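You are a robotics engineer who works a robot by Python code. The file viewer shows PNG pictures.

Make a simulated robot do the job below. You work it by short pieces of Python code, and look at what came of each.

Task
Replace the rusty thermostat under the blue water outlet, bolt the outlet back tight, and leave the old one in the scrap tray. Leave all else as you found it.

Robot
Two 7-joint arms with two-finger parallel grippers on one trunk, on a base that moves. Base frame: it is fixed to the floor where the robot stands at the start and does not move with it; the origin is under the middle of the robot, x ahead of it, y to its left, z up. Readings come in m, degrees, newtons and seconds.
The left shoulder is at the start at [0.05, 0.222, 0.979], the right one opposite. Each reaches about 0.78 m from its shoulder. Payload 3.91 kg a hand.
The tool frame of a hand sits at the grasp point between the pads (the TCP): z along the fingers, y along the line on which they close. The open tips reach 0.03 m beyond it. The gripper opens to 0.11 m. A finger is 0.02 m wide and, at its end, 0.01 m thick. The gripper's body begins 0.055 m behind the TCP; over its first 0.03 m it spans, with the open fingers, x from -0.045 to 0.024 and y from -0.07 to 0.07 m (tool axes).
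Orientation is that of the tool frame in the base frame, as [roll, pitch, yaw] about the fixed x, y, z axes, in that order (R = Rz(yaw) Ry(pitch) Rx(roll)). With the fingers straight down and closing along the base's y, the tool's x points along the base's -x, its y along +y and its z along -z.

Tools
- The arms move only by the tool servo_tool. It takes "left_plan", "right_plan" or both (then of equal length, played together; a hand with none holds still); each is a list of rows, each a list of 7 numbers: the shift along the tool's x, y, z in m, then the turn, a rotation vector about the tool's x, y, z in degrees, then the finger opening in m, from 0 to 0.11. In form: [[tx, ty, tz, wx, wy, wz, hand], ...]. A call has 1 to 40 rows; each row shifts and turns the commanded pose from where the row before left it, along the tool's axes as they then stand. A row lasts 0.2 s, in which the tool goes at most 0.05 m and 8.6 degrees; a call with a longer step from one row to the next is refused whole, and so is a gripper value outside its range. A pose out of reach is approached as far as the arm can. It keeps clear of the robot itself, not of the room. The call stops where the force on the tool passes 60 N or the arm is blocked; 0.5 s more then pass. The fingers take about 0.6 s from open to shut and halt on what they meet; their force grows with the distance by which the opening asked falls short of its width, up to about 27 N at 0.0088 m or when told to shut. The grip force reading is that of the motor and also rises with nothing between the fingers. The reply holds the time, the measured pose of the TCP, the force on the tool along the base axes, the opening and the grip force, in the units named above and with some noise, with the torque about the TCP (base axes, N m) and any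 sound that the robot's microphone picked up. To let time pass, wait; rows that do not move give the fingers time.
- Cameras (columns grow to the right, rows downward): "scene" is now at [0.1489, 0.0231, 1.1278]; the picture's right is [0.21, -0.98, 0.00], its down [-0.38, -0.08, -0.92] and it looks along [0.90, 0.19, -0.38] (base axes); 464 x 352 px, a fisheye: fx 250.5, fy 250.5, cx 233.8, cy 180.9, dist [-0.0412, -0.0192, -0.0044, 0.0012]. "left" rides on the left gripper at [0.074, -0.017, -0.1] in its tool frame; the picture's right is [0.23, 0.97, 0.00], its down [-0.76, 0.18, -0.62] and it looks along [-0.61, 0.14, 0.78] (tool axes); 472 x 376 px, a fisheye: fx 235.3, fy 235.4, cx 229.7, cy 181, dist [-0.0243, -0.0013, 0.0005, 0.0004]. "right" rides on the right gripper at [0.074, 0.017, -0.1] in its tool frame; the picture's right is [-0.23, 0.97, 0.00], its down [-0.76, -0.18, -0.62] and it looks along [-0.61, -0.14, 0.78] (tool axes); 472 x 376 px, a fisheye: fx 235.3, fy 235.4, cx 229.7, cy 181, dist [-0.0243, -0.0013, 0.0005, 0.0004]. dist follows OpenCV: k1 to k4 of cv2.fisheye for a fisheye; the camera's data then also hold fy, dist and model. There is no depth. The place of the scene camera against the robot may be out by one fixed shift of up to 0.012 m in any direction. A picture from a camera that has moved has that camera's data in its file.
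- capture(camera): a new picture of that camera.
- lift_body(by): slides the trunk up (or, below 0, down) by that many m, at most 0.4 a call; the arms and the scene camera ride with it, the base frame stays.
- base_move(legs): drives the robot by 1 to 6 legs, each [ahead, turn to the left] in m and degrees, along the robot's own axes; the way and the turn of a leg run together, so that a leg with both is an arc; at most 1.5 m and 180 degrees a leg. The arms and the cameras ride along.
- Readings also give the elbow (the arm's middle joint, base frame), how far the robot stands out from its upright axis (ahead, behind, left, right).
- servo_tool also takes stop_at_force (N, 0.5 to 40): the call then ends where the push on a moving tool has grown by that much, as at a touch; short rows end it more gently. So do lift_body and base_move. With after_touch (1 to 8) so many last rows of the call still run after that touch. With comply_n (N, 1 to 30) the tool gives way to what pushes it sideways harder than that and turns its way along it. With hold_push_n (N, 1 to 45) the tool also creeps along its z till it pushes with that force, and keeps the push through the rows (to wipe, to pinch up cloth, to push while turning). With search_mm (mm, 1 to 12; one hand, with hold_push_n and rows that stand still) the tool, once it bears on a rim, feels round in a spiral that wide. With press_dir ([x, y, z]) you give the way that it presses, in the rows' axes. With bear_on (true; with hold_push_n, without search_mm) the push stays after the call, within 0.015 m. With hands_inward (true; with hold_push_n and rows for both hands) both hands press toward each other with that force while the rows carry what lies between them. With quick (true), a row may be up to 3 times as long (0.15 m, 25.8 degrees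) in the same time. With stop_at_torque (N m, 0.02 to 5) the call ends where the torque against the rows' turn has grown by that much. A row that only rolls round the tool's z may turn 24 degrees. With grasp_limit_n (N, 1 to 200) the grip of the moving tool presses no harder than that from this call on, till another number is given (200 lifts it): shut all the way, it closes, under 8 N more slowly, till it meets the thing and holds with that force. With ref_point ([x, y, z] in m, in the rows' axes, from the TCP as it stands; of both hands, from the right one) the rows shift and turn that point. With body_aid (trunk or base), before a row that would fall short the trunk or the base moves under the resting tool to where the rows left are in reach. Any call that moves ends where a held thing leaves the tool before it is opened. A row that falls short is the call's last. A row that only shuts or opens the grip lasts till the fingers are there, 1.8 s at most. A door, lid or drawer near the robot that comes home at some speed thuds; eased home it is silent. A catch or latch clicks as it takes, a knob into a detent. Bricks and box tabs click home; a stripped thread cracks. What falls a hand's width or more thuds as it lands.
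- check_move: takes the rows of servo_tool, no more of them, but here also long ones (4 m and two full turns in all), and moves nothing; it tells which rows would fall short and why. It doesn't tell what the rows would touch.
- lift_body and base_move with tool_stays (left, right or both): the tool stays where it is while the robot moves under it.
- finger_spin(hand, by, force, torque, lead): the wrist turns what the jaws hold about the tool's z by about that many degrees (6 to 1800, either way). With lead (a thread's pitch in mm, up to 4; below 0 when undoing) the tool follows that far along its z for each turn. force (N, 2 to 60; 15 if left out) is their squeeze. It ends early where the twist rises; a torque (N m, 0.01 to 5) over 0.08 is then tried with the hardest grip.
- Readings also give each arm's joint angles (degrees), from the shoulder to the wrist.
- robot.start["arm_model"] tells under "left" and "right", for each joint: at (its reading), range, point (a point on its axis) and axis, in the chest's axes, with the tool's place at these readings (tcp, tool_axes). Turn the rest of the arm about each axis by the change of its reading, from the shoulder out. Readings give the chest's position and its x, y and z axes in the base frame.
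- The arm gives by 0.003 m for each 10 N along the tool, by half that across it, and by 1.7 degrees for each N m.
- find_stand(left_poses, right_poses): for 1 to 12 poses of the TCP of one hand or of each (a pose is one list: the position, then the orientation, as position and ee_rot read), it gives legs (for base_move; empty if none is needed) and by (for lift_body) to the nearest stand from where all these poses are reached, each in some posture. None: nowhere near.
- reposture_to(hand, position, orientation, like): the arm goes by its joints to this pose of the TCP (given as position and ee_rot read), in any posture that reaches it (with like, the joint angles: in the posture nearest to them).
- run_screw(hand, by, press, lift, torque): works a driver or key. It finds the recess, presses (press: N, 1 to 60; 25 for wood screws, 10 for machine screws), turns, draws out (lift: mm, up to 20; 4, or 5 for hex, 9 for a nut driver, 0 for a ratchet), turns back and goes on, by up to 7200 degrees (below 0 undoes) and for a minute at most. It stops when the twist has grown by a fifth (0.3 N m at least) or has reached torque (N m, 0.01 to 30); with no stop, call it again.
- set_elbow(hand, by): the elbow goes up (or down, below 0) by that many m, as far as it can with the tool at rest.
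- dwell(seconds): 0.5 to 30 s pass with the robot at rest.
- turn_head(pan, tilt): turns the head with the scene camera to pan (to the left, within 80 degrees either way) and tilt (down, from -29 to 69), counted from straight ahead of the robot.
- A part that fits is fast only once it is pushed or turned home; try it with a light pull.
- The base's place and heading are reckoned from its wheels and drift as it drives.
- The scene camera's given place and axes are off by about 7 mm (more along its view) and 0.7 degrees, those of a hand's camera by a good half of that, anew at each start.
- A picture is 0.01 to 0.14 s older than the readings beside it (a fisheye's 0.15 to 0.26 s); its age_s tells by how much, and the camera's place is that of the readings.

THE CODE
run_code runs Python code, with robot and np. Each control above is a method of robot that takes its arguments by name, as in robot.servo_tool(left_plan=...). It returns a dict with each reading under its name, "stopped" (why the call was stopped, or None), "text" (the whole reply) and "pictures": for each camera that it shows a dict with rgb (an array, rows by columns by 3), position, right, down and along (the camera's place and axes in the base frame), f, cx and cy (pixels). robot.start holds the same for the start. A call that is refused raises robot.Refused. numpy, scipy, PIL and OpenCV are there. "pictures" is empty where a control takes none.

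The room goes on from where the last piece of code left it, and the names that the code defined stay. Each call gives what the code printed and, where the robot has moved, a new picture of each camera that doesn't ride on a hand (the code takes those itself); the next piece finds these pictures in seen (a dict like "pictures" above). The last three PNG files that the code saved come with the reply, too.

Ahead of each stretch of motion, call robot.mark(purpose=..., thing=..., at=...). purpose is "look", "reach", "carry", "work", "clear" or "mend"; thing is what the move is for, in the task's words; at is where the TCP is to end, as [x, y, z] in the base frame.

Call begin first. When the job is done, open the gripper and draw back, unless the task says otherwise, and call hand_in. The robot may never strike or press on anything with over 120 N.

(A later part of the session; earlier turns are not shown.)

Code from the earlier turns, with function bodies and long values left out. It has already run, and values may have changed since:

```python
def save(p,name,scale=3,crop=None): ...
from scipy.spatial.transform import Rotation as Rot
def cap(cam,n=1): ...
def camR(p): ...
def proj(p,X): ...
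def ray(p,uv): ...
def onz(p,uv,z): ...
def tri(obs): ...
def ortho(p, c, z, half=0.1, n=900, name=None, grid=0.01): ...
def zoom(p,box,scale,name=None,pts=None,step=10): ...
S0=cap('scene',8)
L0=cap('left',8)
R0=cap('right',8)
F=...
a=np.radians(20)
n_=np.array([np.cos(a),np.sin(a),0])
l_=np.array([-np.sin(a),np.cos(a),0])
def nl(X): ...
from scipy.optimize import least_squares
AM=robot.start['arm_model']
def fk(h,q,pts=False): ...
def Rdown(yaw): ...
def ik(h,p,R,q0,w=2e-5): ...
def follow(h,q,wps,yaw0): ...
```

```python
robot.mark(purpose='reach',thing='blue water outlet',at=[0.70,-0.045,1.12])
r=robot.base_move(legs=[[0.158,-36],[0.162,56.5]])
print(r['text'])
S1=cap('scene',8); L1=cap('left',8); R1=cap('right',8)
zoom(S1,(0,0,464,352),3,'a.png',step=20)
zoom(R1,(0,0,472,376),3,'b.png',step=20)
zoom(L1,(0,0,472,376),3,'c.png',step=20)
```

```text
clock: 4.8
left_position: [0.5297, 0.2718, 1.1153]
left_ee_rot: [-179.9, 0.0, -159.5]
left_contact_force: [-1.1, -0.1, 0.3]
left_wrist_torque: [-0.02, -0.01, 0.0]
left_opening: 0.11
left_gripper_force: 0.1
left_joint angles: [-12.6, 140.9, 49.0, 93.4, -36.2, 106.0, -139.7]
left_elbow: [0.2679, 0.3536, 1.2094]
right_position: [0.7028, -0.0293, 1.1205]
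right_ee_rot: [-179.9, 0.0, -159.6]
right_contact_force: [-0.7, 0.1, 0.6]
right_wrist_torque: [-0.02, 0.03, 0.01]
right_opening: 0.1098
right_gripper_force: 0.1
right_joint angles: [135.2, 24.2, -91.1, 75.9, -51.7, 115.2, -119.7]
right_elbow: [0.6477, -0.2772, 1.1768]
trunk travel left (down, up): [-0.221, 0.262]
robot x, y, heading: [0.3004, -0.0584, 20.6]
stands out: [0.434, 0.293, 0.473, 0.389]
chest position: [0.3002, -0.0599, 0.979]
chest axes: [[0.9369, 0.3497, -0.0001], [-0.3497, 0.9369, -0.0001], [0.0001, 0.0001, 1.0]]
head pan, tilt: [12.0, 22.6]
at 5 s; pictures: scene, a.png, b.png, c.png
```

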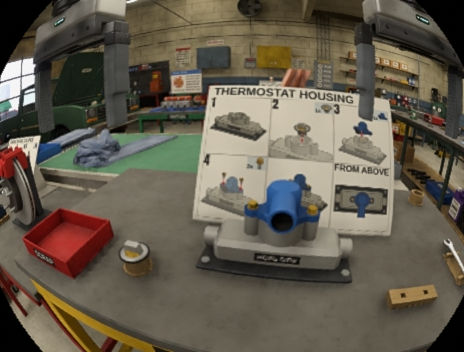

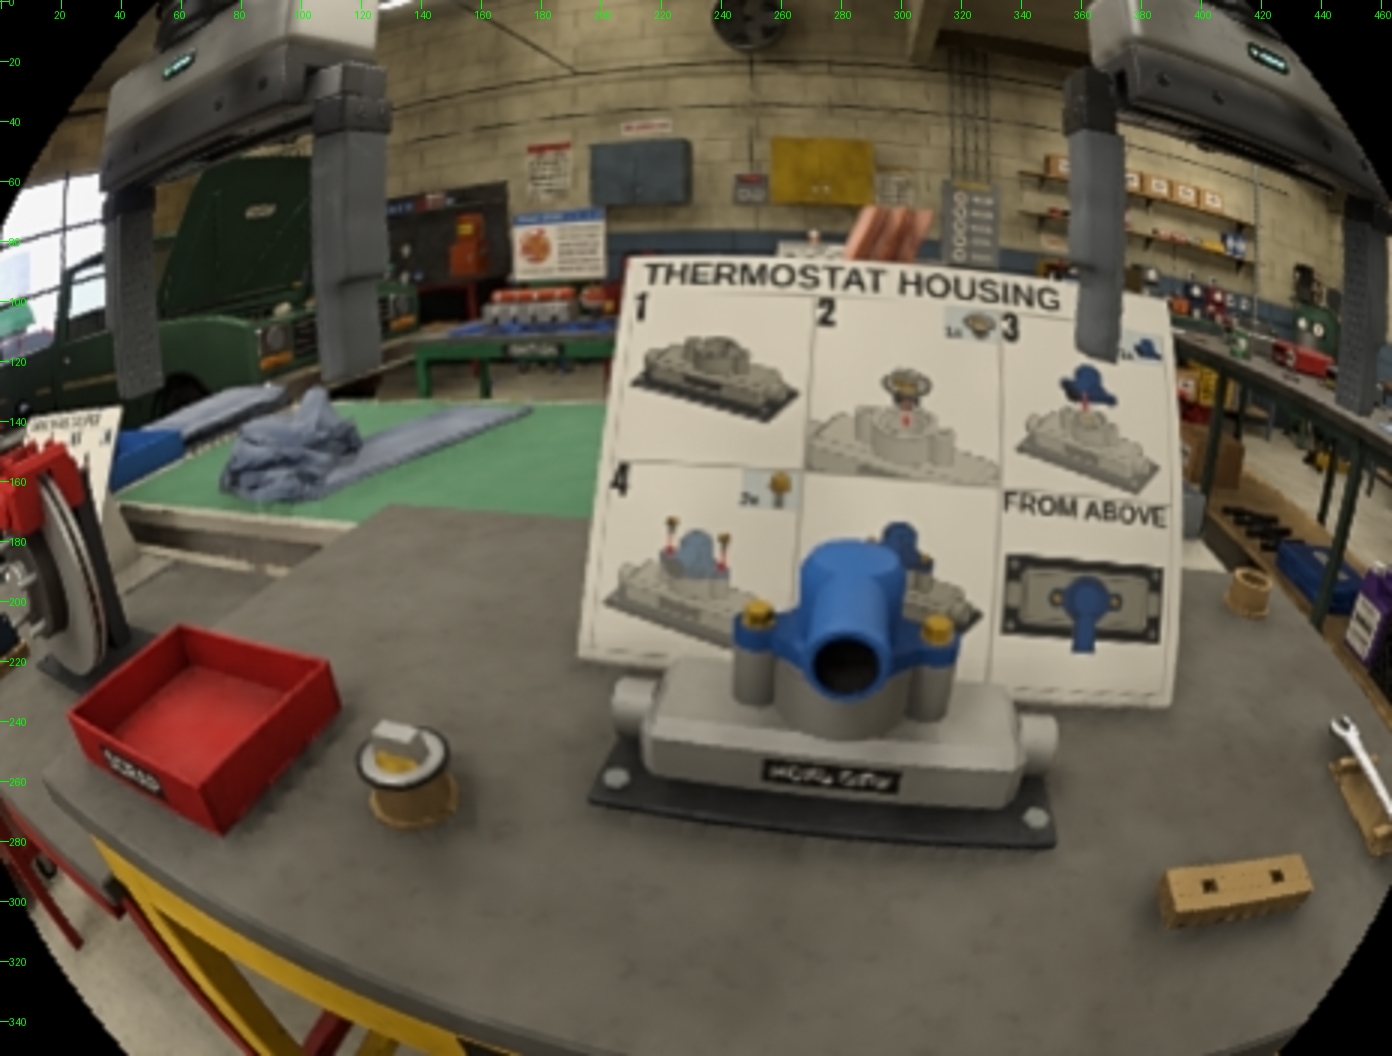

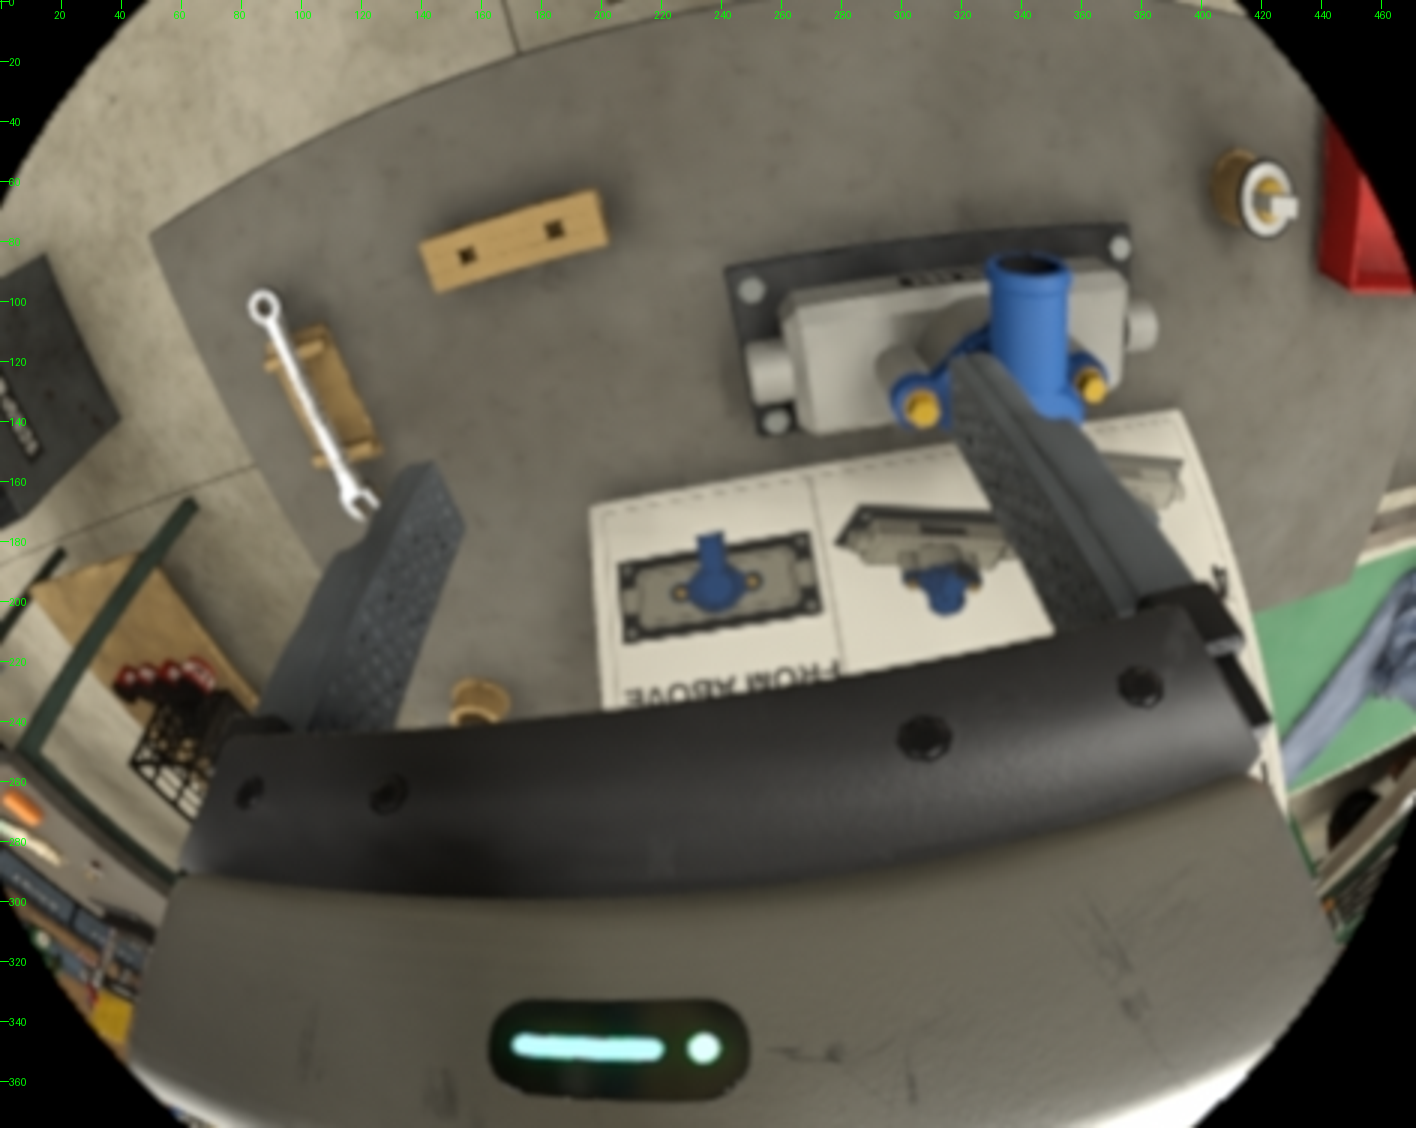

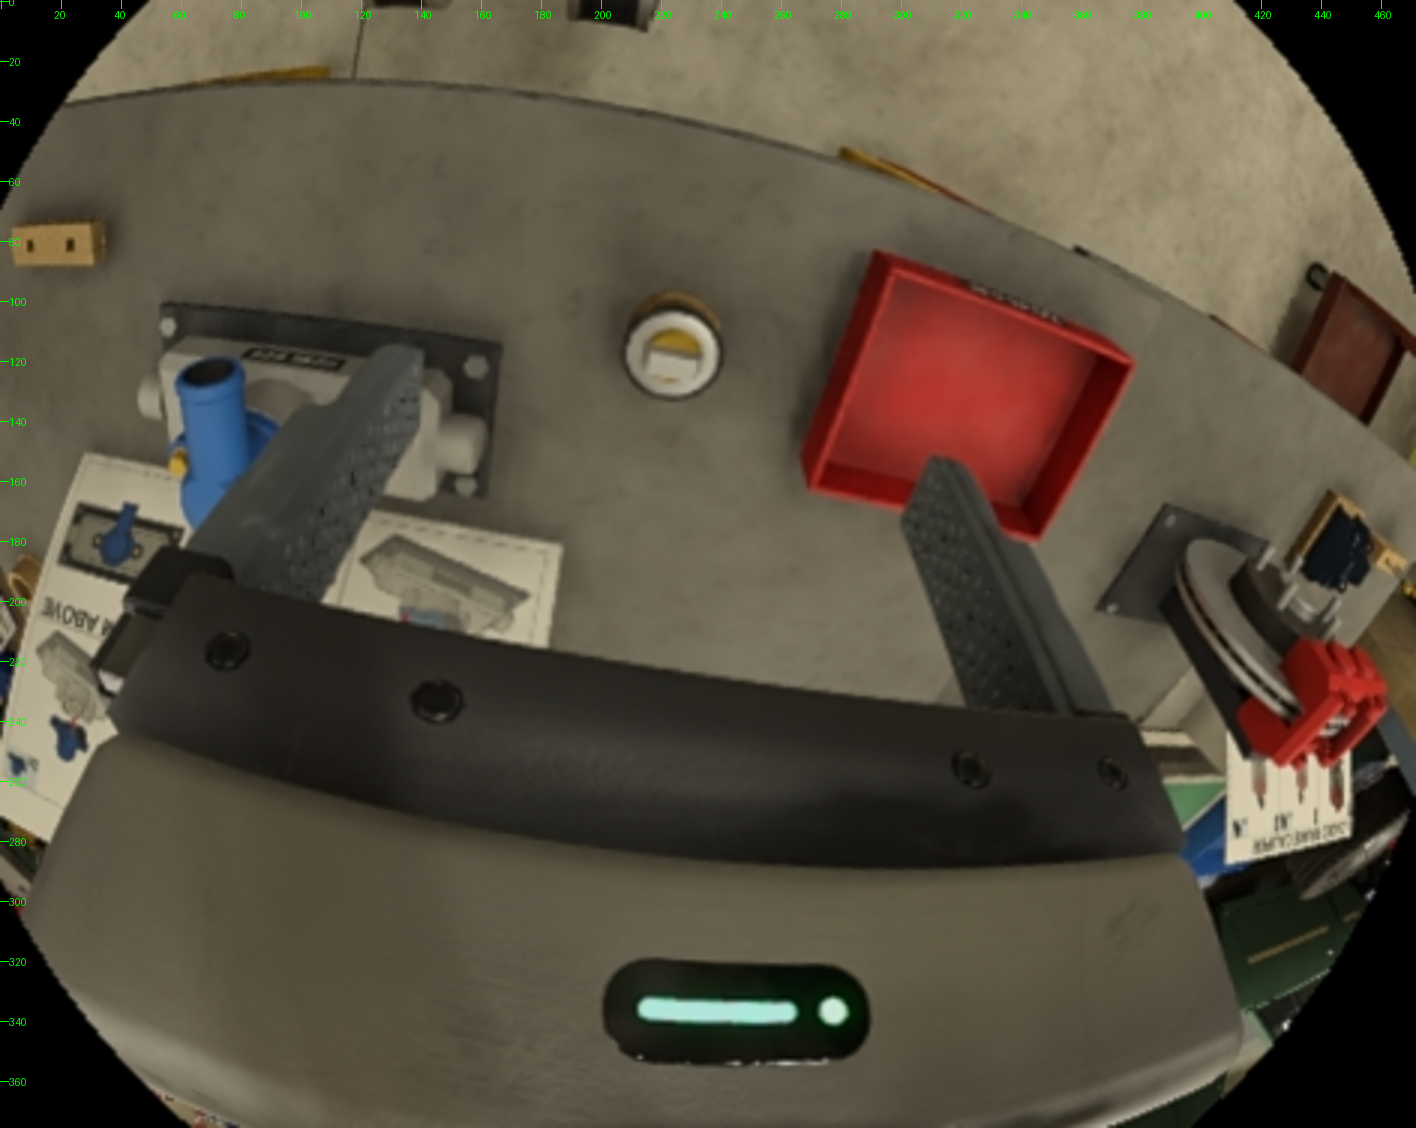

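```python
W0=np.array([0.3002,-0.0599,0]); WY=20.47; WR=Rot.from_euler('z',WY,degrees=True).as_matrix()
def toW(X): return (np.array(X,float)-W0)@WR
def toB(X): return WR@np.array(X,float)+W0
def picW(p):
    p=dict(p); p['position']=toW(p['position'])
    for k in ('right','down','along'): p[k]=np.array(p[k])@WR
    return p
def capW(cam,n=6):
    ps=[robot.capture(camera=cam)['pictures'][cam] for i in range(n)]
    p=dict(ps[-1]); p['rgb']=np.clip(np.mean([q['rgb'].astype(float) for q in ps],0)+.5,0,255).astype(np.uint8)
    for k in ('position','right','down','along'): p[k]=np.mean([q[k] for q in ps],0)
    p['sd']=np.std([q['position'] for q in ps],0); p['isd']=np.std([q['rgb'].astype(float) for q in ps],0).mean()
    p['cam']=cam
    return picW(p)
last=r
S1=capW('scene');L1=capW('left');R1=capW('right')
print(R1['sd'],R1['isd'],R1['position'],r['right_position'],r['right_ee_rot'])
zoom(S1,(185,170,365,290),8,'a.png')
zoom(R1,(230,60,400,160),8,'b.png')
zoom(R1,(70,50,220,190),8,'c.png')
```

```text
[0. 0. 0.] 4.564090022247234 [ 0.3143 -0.0933  1.2217] [0.7028, -0.0293, 1.1205] [-179.9, 0.0, -159.6]
at 5 s; pictures: a.png, b.png, c.png
```

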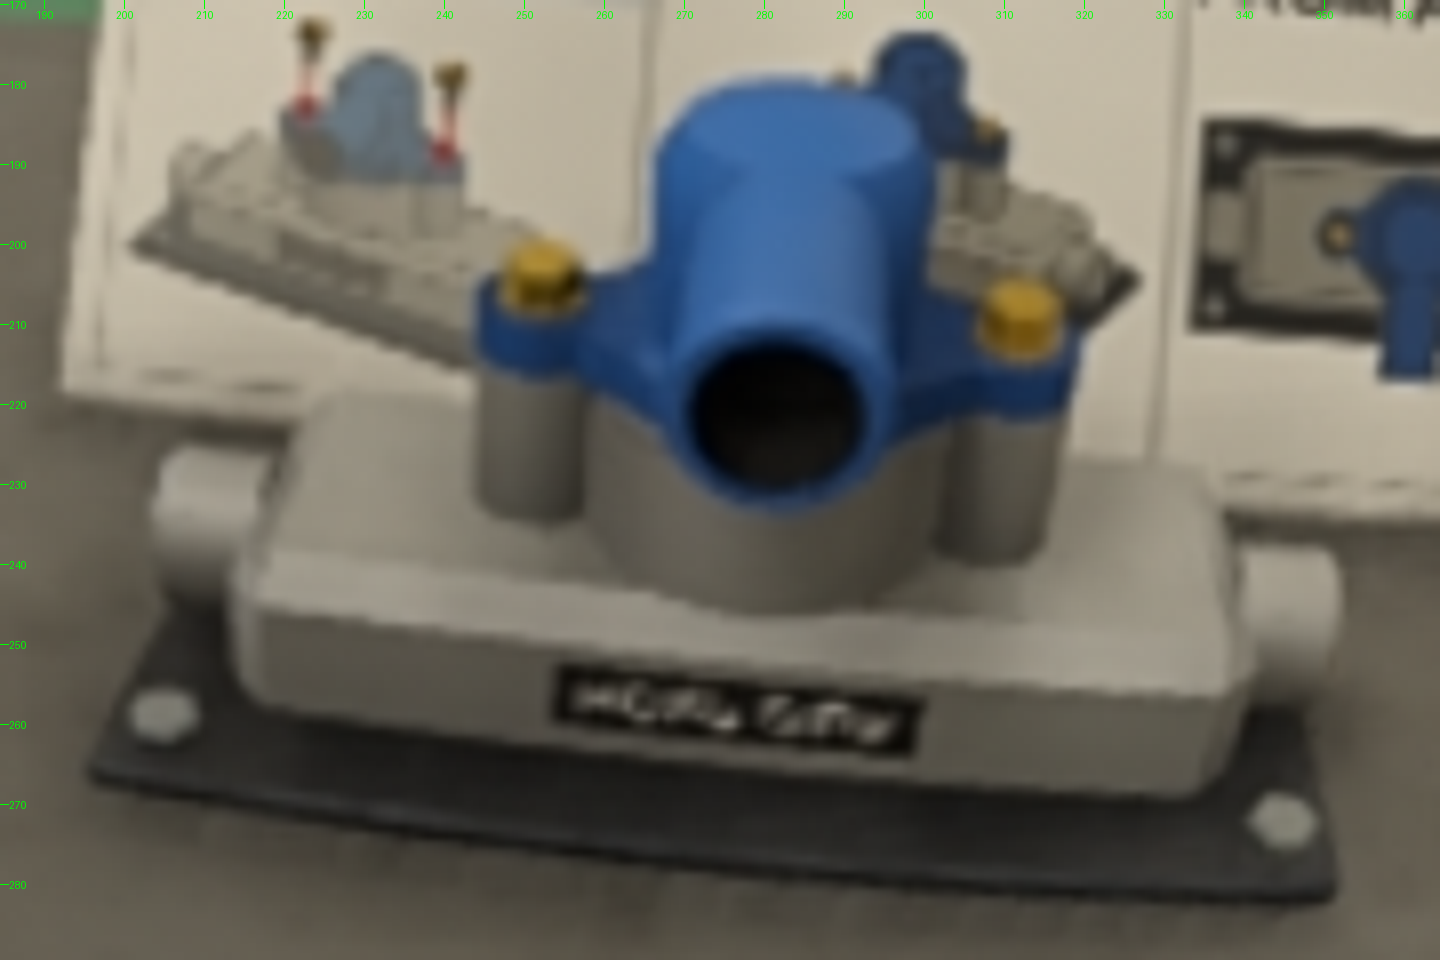

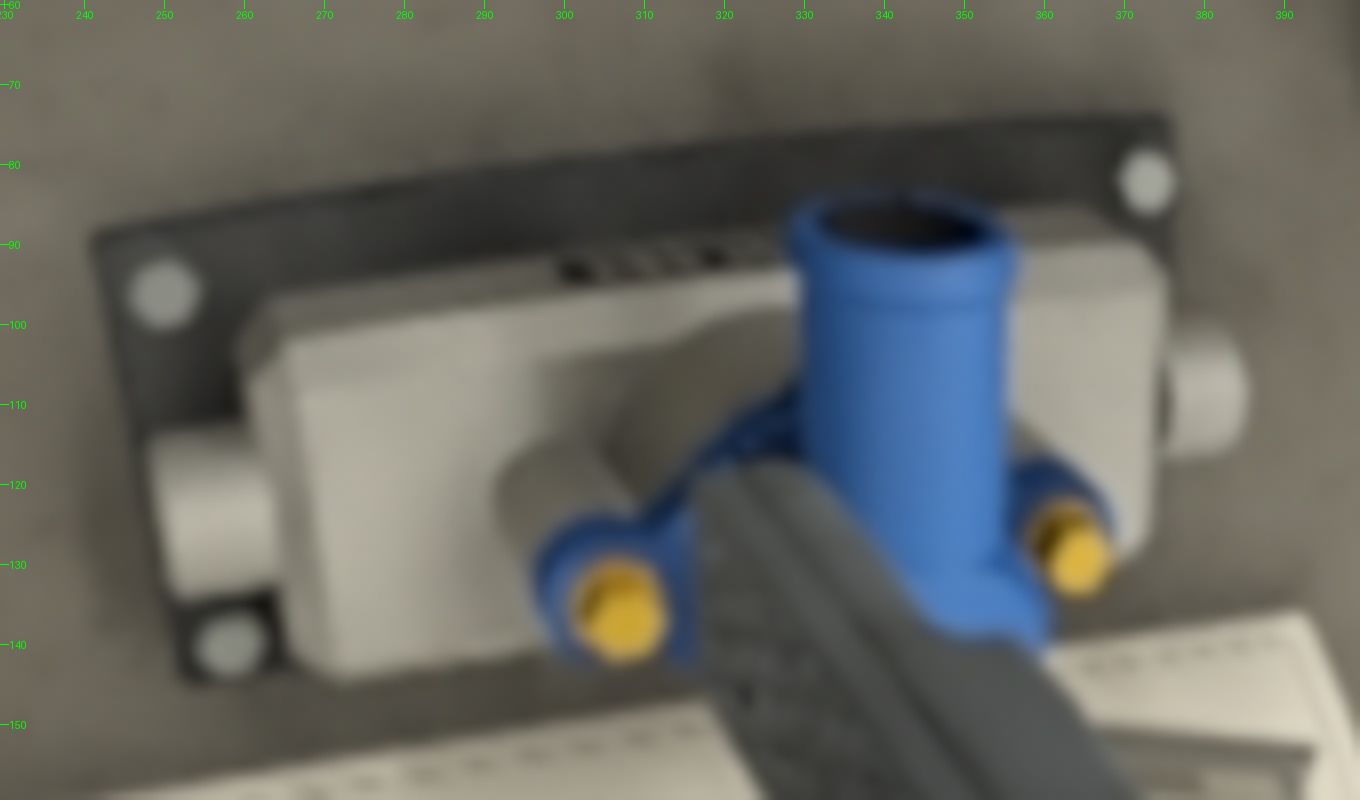

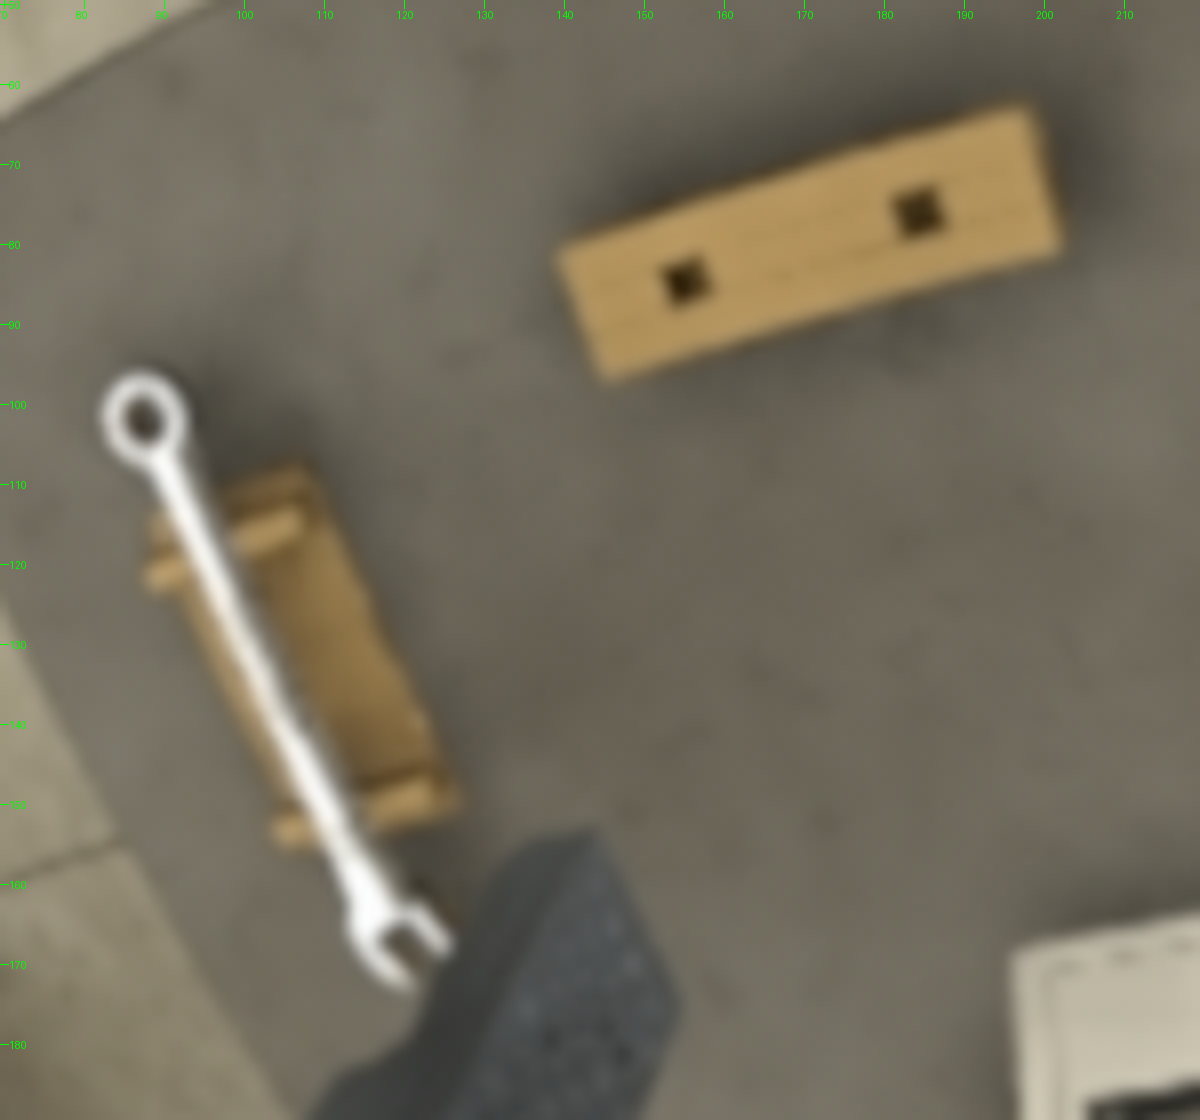

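```python
zoom(L1,(0,65,250,190),6,'a.png')
zoom(S1,(370,225,464,320),10,'b.png')
zoom(S1,(260,95,400,170),10,'c.png')
```

```text
at 5 s; pictures: a.png, b.png, c.png
```

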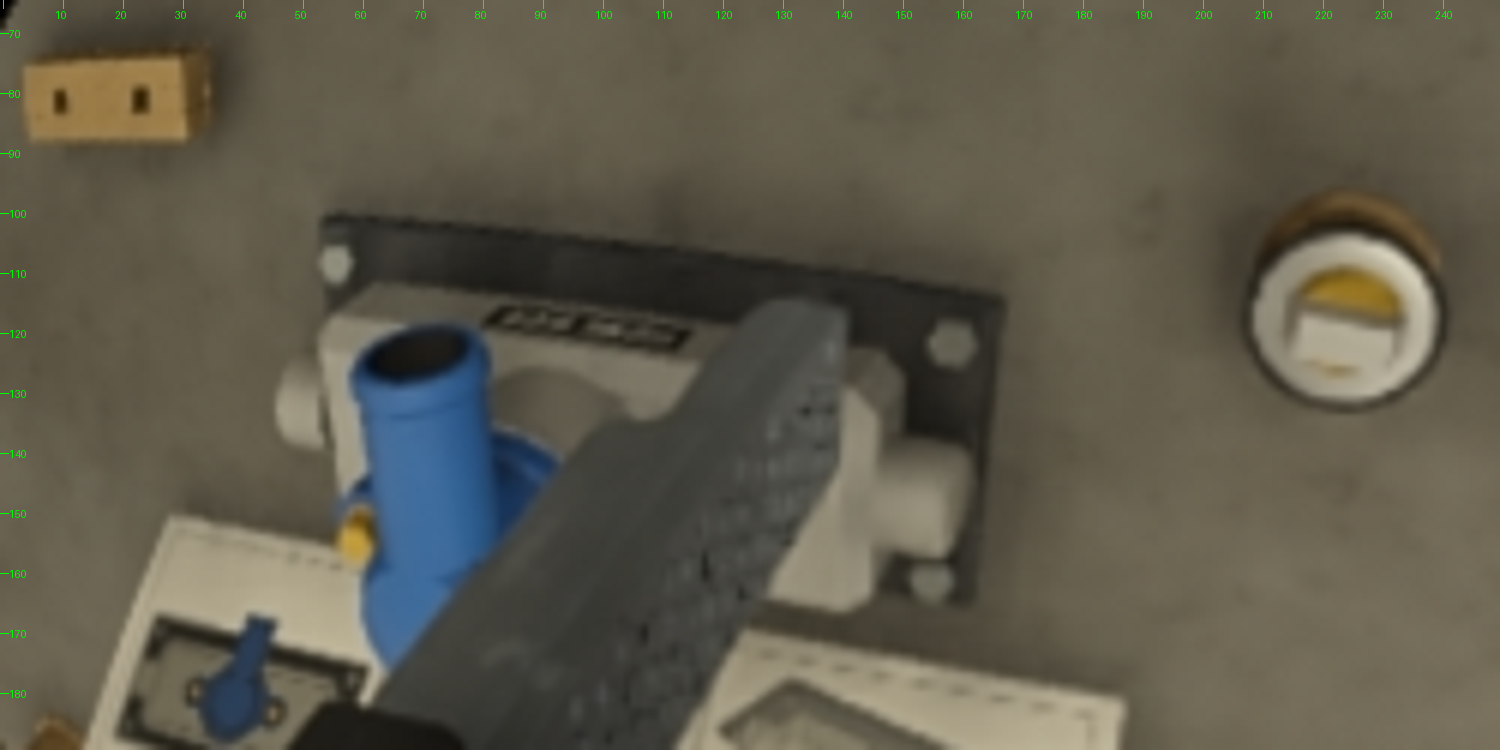

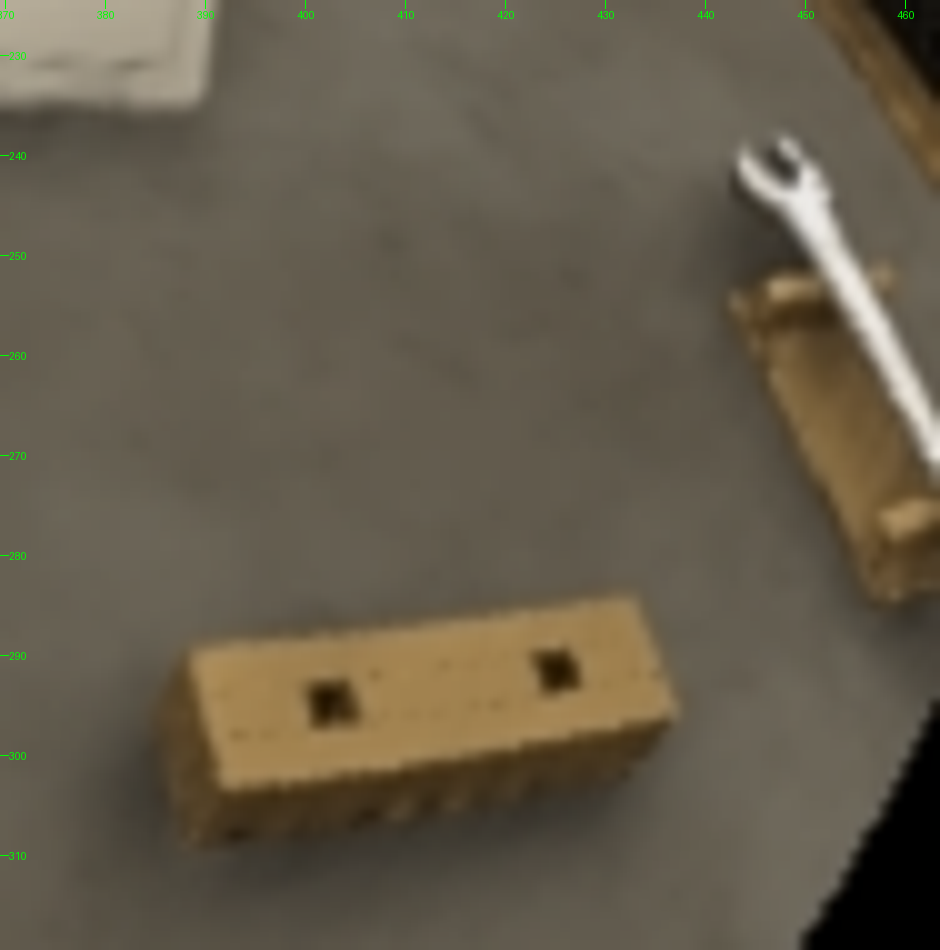

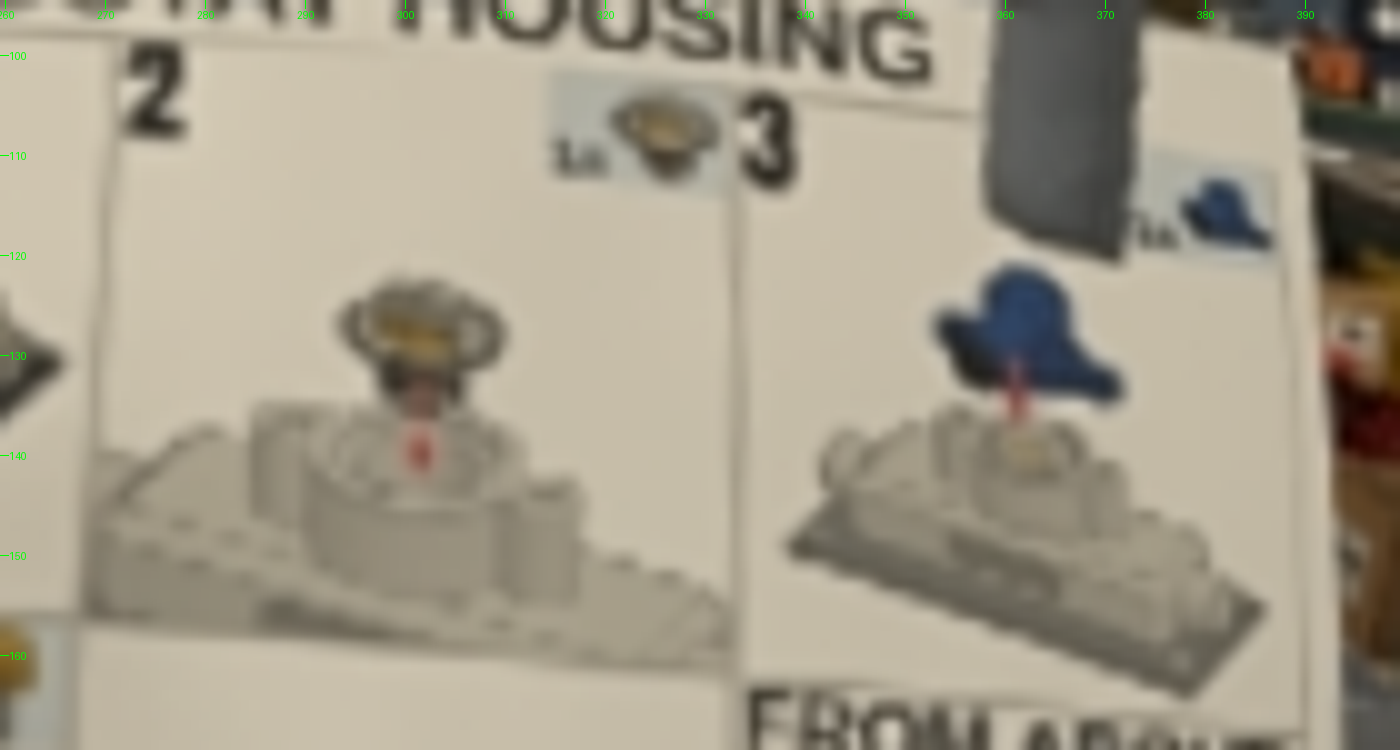

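```python
PICS={'S1':S1,'L1':L1,'R1':R1}
def zp(box,sc,X,Y): return (box[0]+X/sc-.5,box[1]+Y/sc-.5)
OBS=[]
def add(pn,box,sc,**kw):
    for k,(X,Y) in kw.items(): OBS.append((pn,k,np.array(zp(box,sc,X,Y))))
add('S1',(185,170),8,pFL=(164,713),pFR=(1283,820),bL=(543,262),bR=(1023,300))
add('S1',(370,225),10,h1=(333,703),h2=(556,671),kNL=(222,790),kNR=(679,715),kFL=(190,650),kFR=(636,594))
add('R1',(230,60),8,pFR=(164,295),pFL=(1147,182),pBR=(230,645),bR=(624,622),bL=(1079,561))
add('R1',(70,50),8,h1=(919,213),h2=(686,282),kNL=(1030,101),kFL=(1064,252),kNR=(555,250),kFR=(606,384),ring=(143,419))
add('L1',(0,65),6,h1=(141,100),h2=(61,101),pFR=(336,264),pFL=(952,343),pBL=(931,582),bR=(354,546),kNL=(182,56),kFL=(187,139),kNR=(24,66),kFR=(29,139))
robot.mark(purpose='reach',thing='wrench',at=[0.703,-0.029,1.24])
r=robot.lift_body(by=0.12)
robot.mark(purpose='look',thing='blue water outlet',at=[0.703,-0.029,1.24])
r=robot.turn_head(pan=0,tilt=48); last=r
print(r['text'])
PICS['S2']=S2=capW('scene');PICS['L2']=L2=capW('left');PICS['R2']=R2=capW('right')
zoom(S2,(0,0,464,352),3,'a.png',step=20)
zoom(R2,(90,40,400,160),5,'b.png',step=20)
zoom(L2,(20,60,260,170),6,'c.png',step=20)
```

```text
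clock: 8.2
left_position: [0.5288, 0.271, 1.2345]
left_ee_rot: [-179.9, 0.0, -159.5]
left_contact_force: [-0.4, 0.3, 0.2]
left_wrist_torque: [-0.04, -0.01, 0.01]
left_opening: 0.11
left_gripper_force: 0.1
left_joint angles: [-12.7, 140.8, 49.1, 93.4, -36.3, 106.1, -139.7]
left_elbow: [0.2667, 0.3549, 1.3282]
right_position: [0.7025, -0.0298, 1.2393]
right_ee_rot: [-179.9, 0.0, -159.6]
right_contact_force: [0.4, 0.3, -0.1]
right_wrist_torque: [0.01, 0.0, -0.02]
right_opening: 0.1098
right_gripper_force: 0.0
right_joint angles: [135.2, 24.2, -91.2, 76.0, -51.7, 115.1, -119.7]
right_elbow: [0.643, -0.2785, 1.2967]
trunk travel left (down, up): [-0.341, 0.142]
robot x, y, heading: [0.3005, -0.0583, 20.6]
stands out: [0.434, 0.293, 0.473, 0.389]
chest position: [0.3009, -0.0611, 1.0983]
chest axes: [[0.9367, 0.35, 0.0], [-0.35, 0.9367, 0.0], [0.0, 0.0, 1.0]]
head pan, tilt: [0.0, 47.9]
at 8 s; pictures: scene, a.png, b.png, c.png
```

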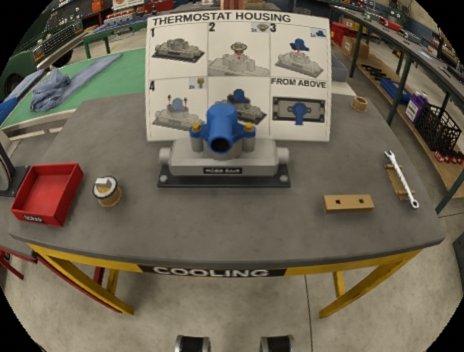

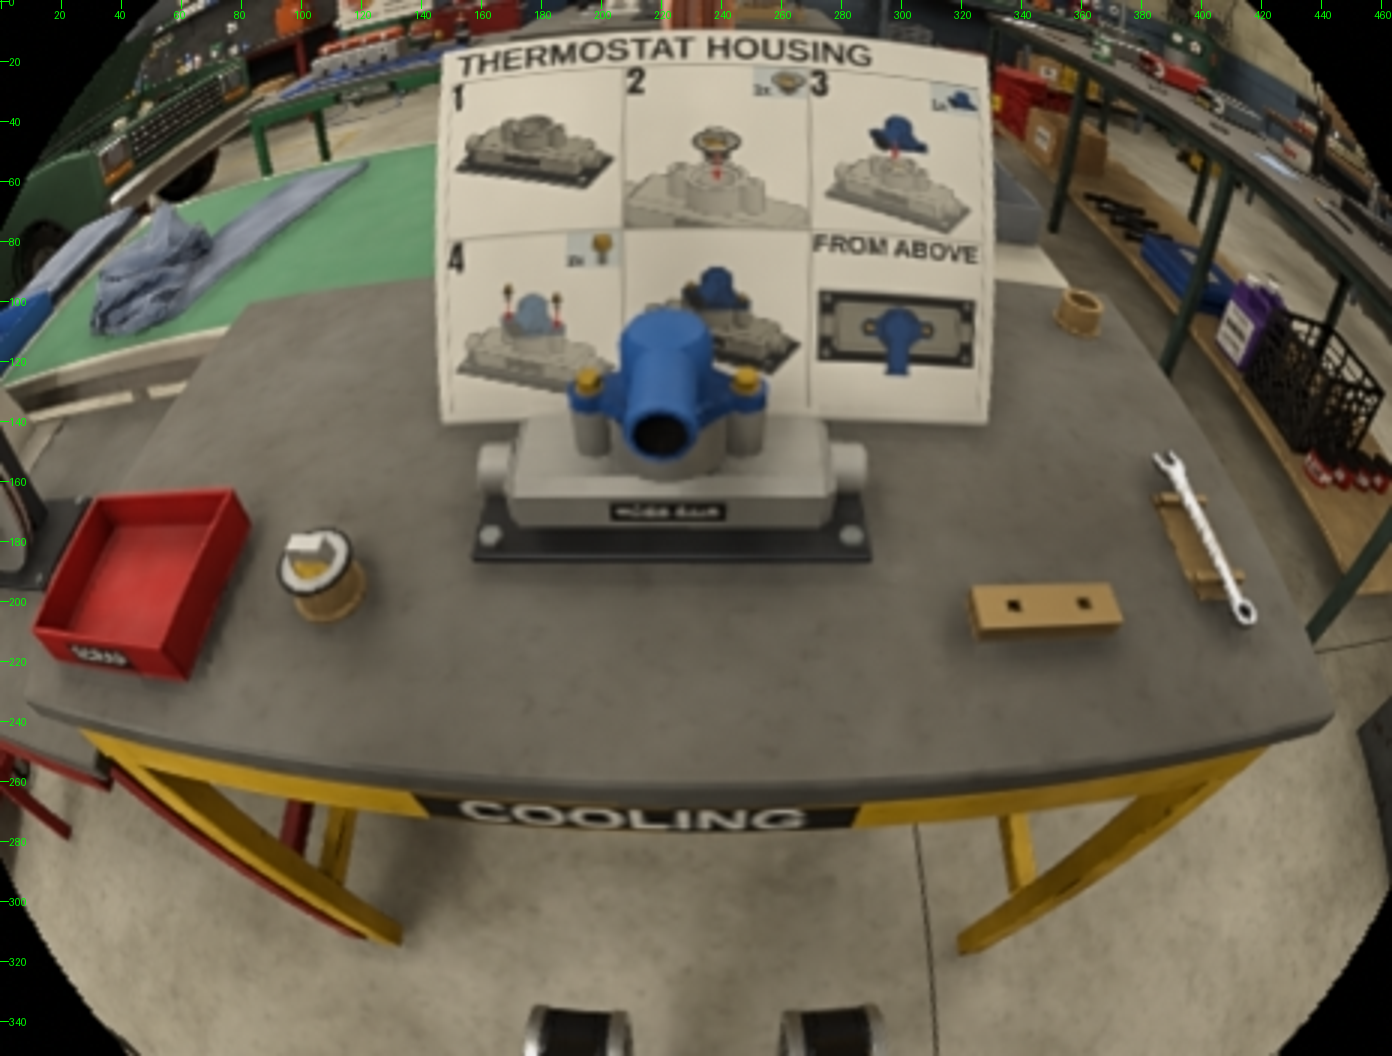

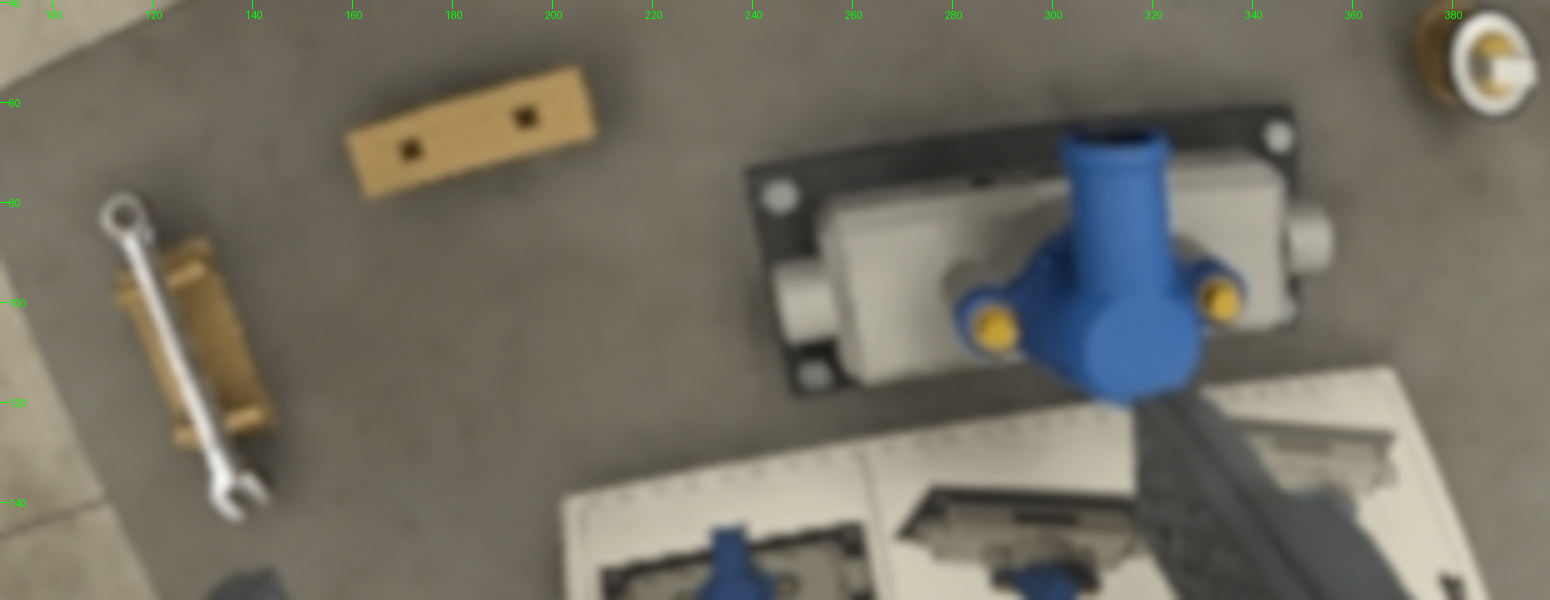

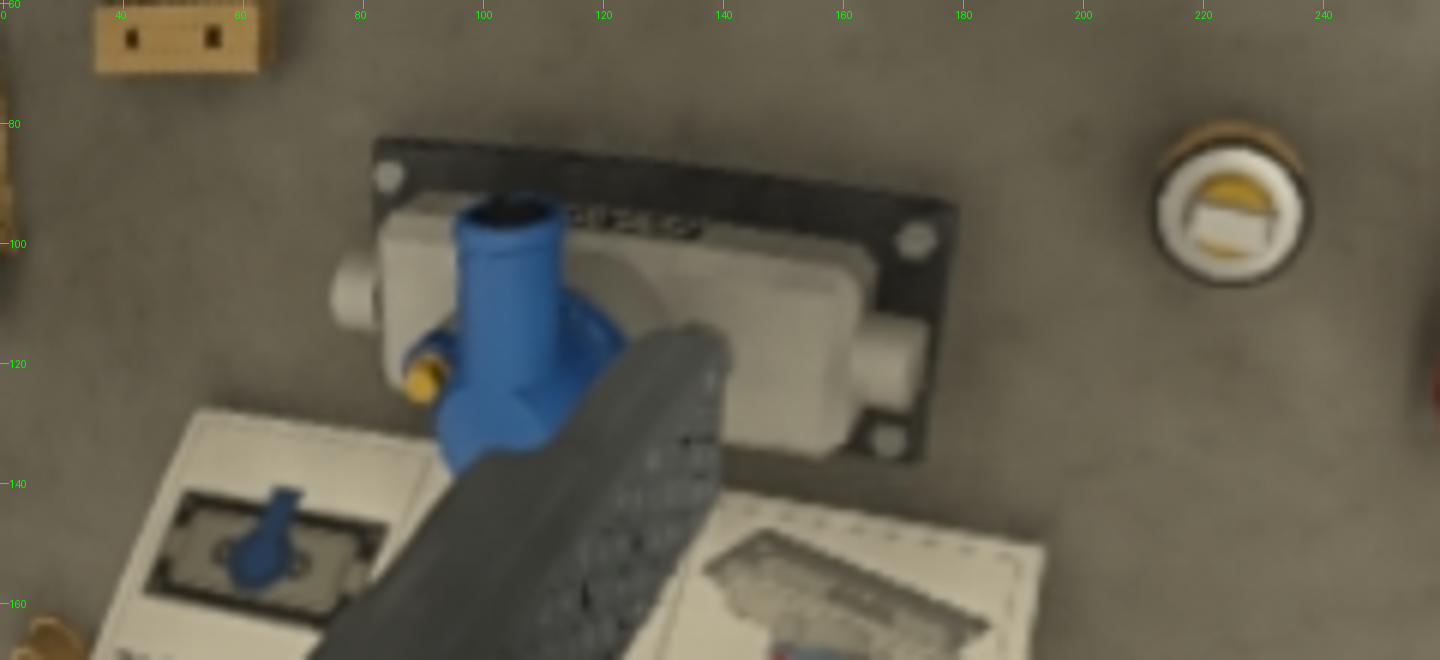

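```python
add('R2',(90,40),5,h1=(526,118),h2=(411,150),pFR=(780,196),pFL=(1279,136),pBR=(815,375),bR=(996,333),bL=(1223,305),ring=(124,215),kNL=(580,65),kFL=(599,135),kNR=(344,135),kFR=(367,200),th=(1493,63),br=(1514,72),dome=(1142,350),postR=(563,498),postL=(1392,367))
add('L2',(20,60),6,h1=(213,37),h2=(132,39),pFR=(389,175),pFL=(916,240),pBL=(889,441),bR=(420,384),th=(1231,211),br=(1231,228),postR=(197,409),postL=(1045,546))
add('L1',(0,65),6,th=(1346,316),br=(1345,343),postR=(171,516),postL=(1126,701))
add('R1',(70,50),8,postR=(1012,950)); add('R1',(230,60),8,postL=(1306,610)); add('S1',(370,225),10,postR=(206,106)); add('S1',(185,170),8,postL=(61,391))
zoom(S2,(80,95,300,215),7,'a.png')
zoom(S2,(310,130,430,220),10,'b.png')
```

```text
at 8 s; pictures: a.png, b.png
```

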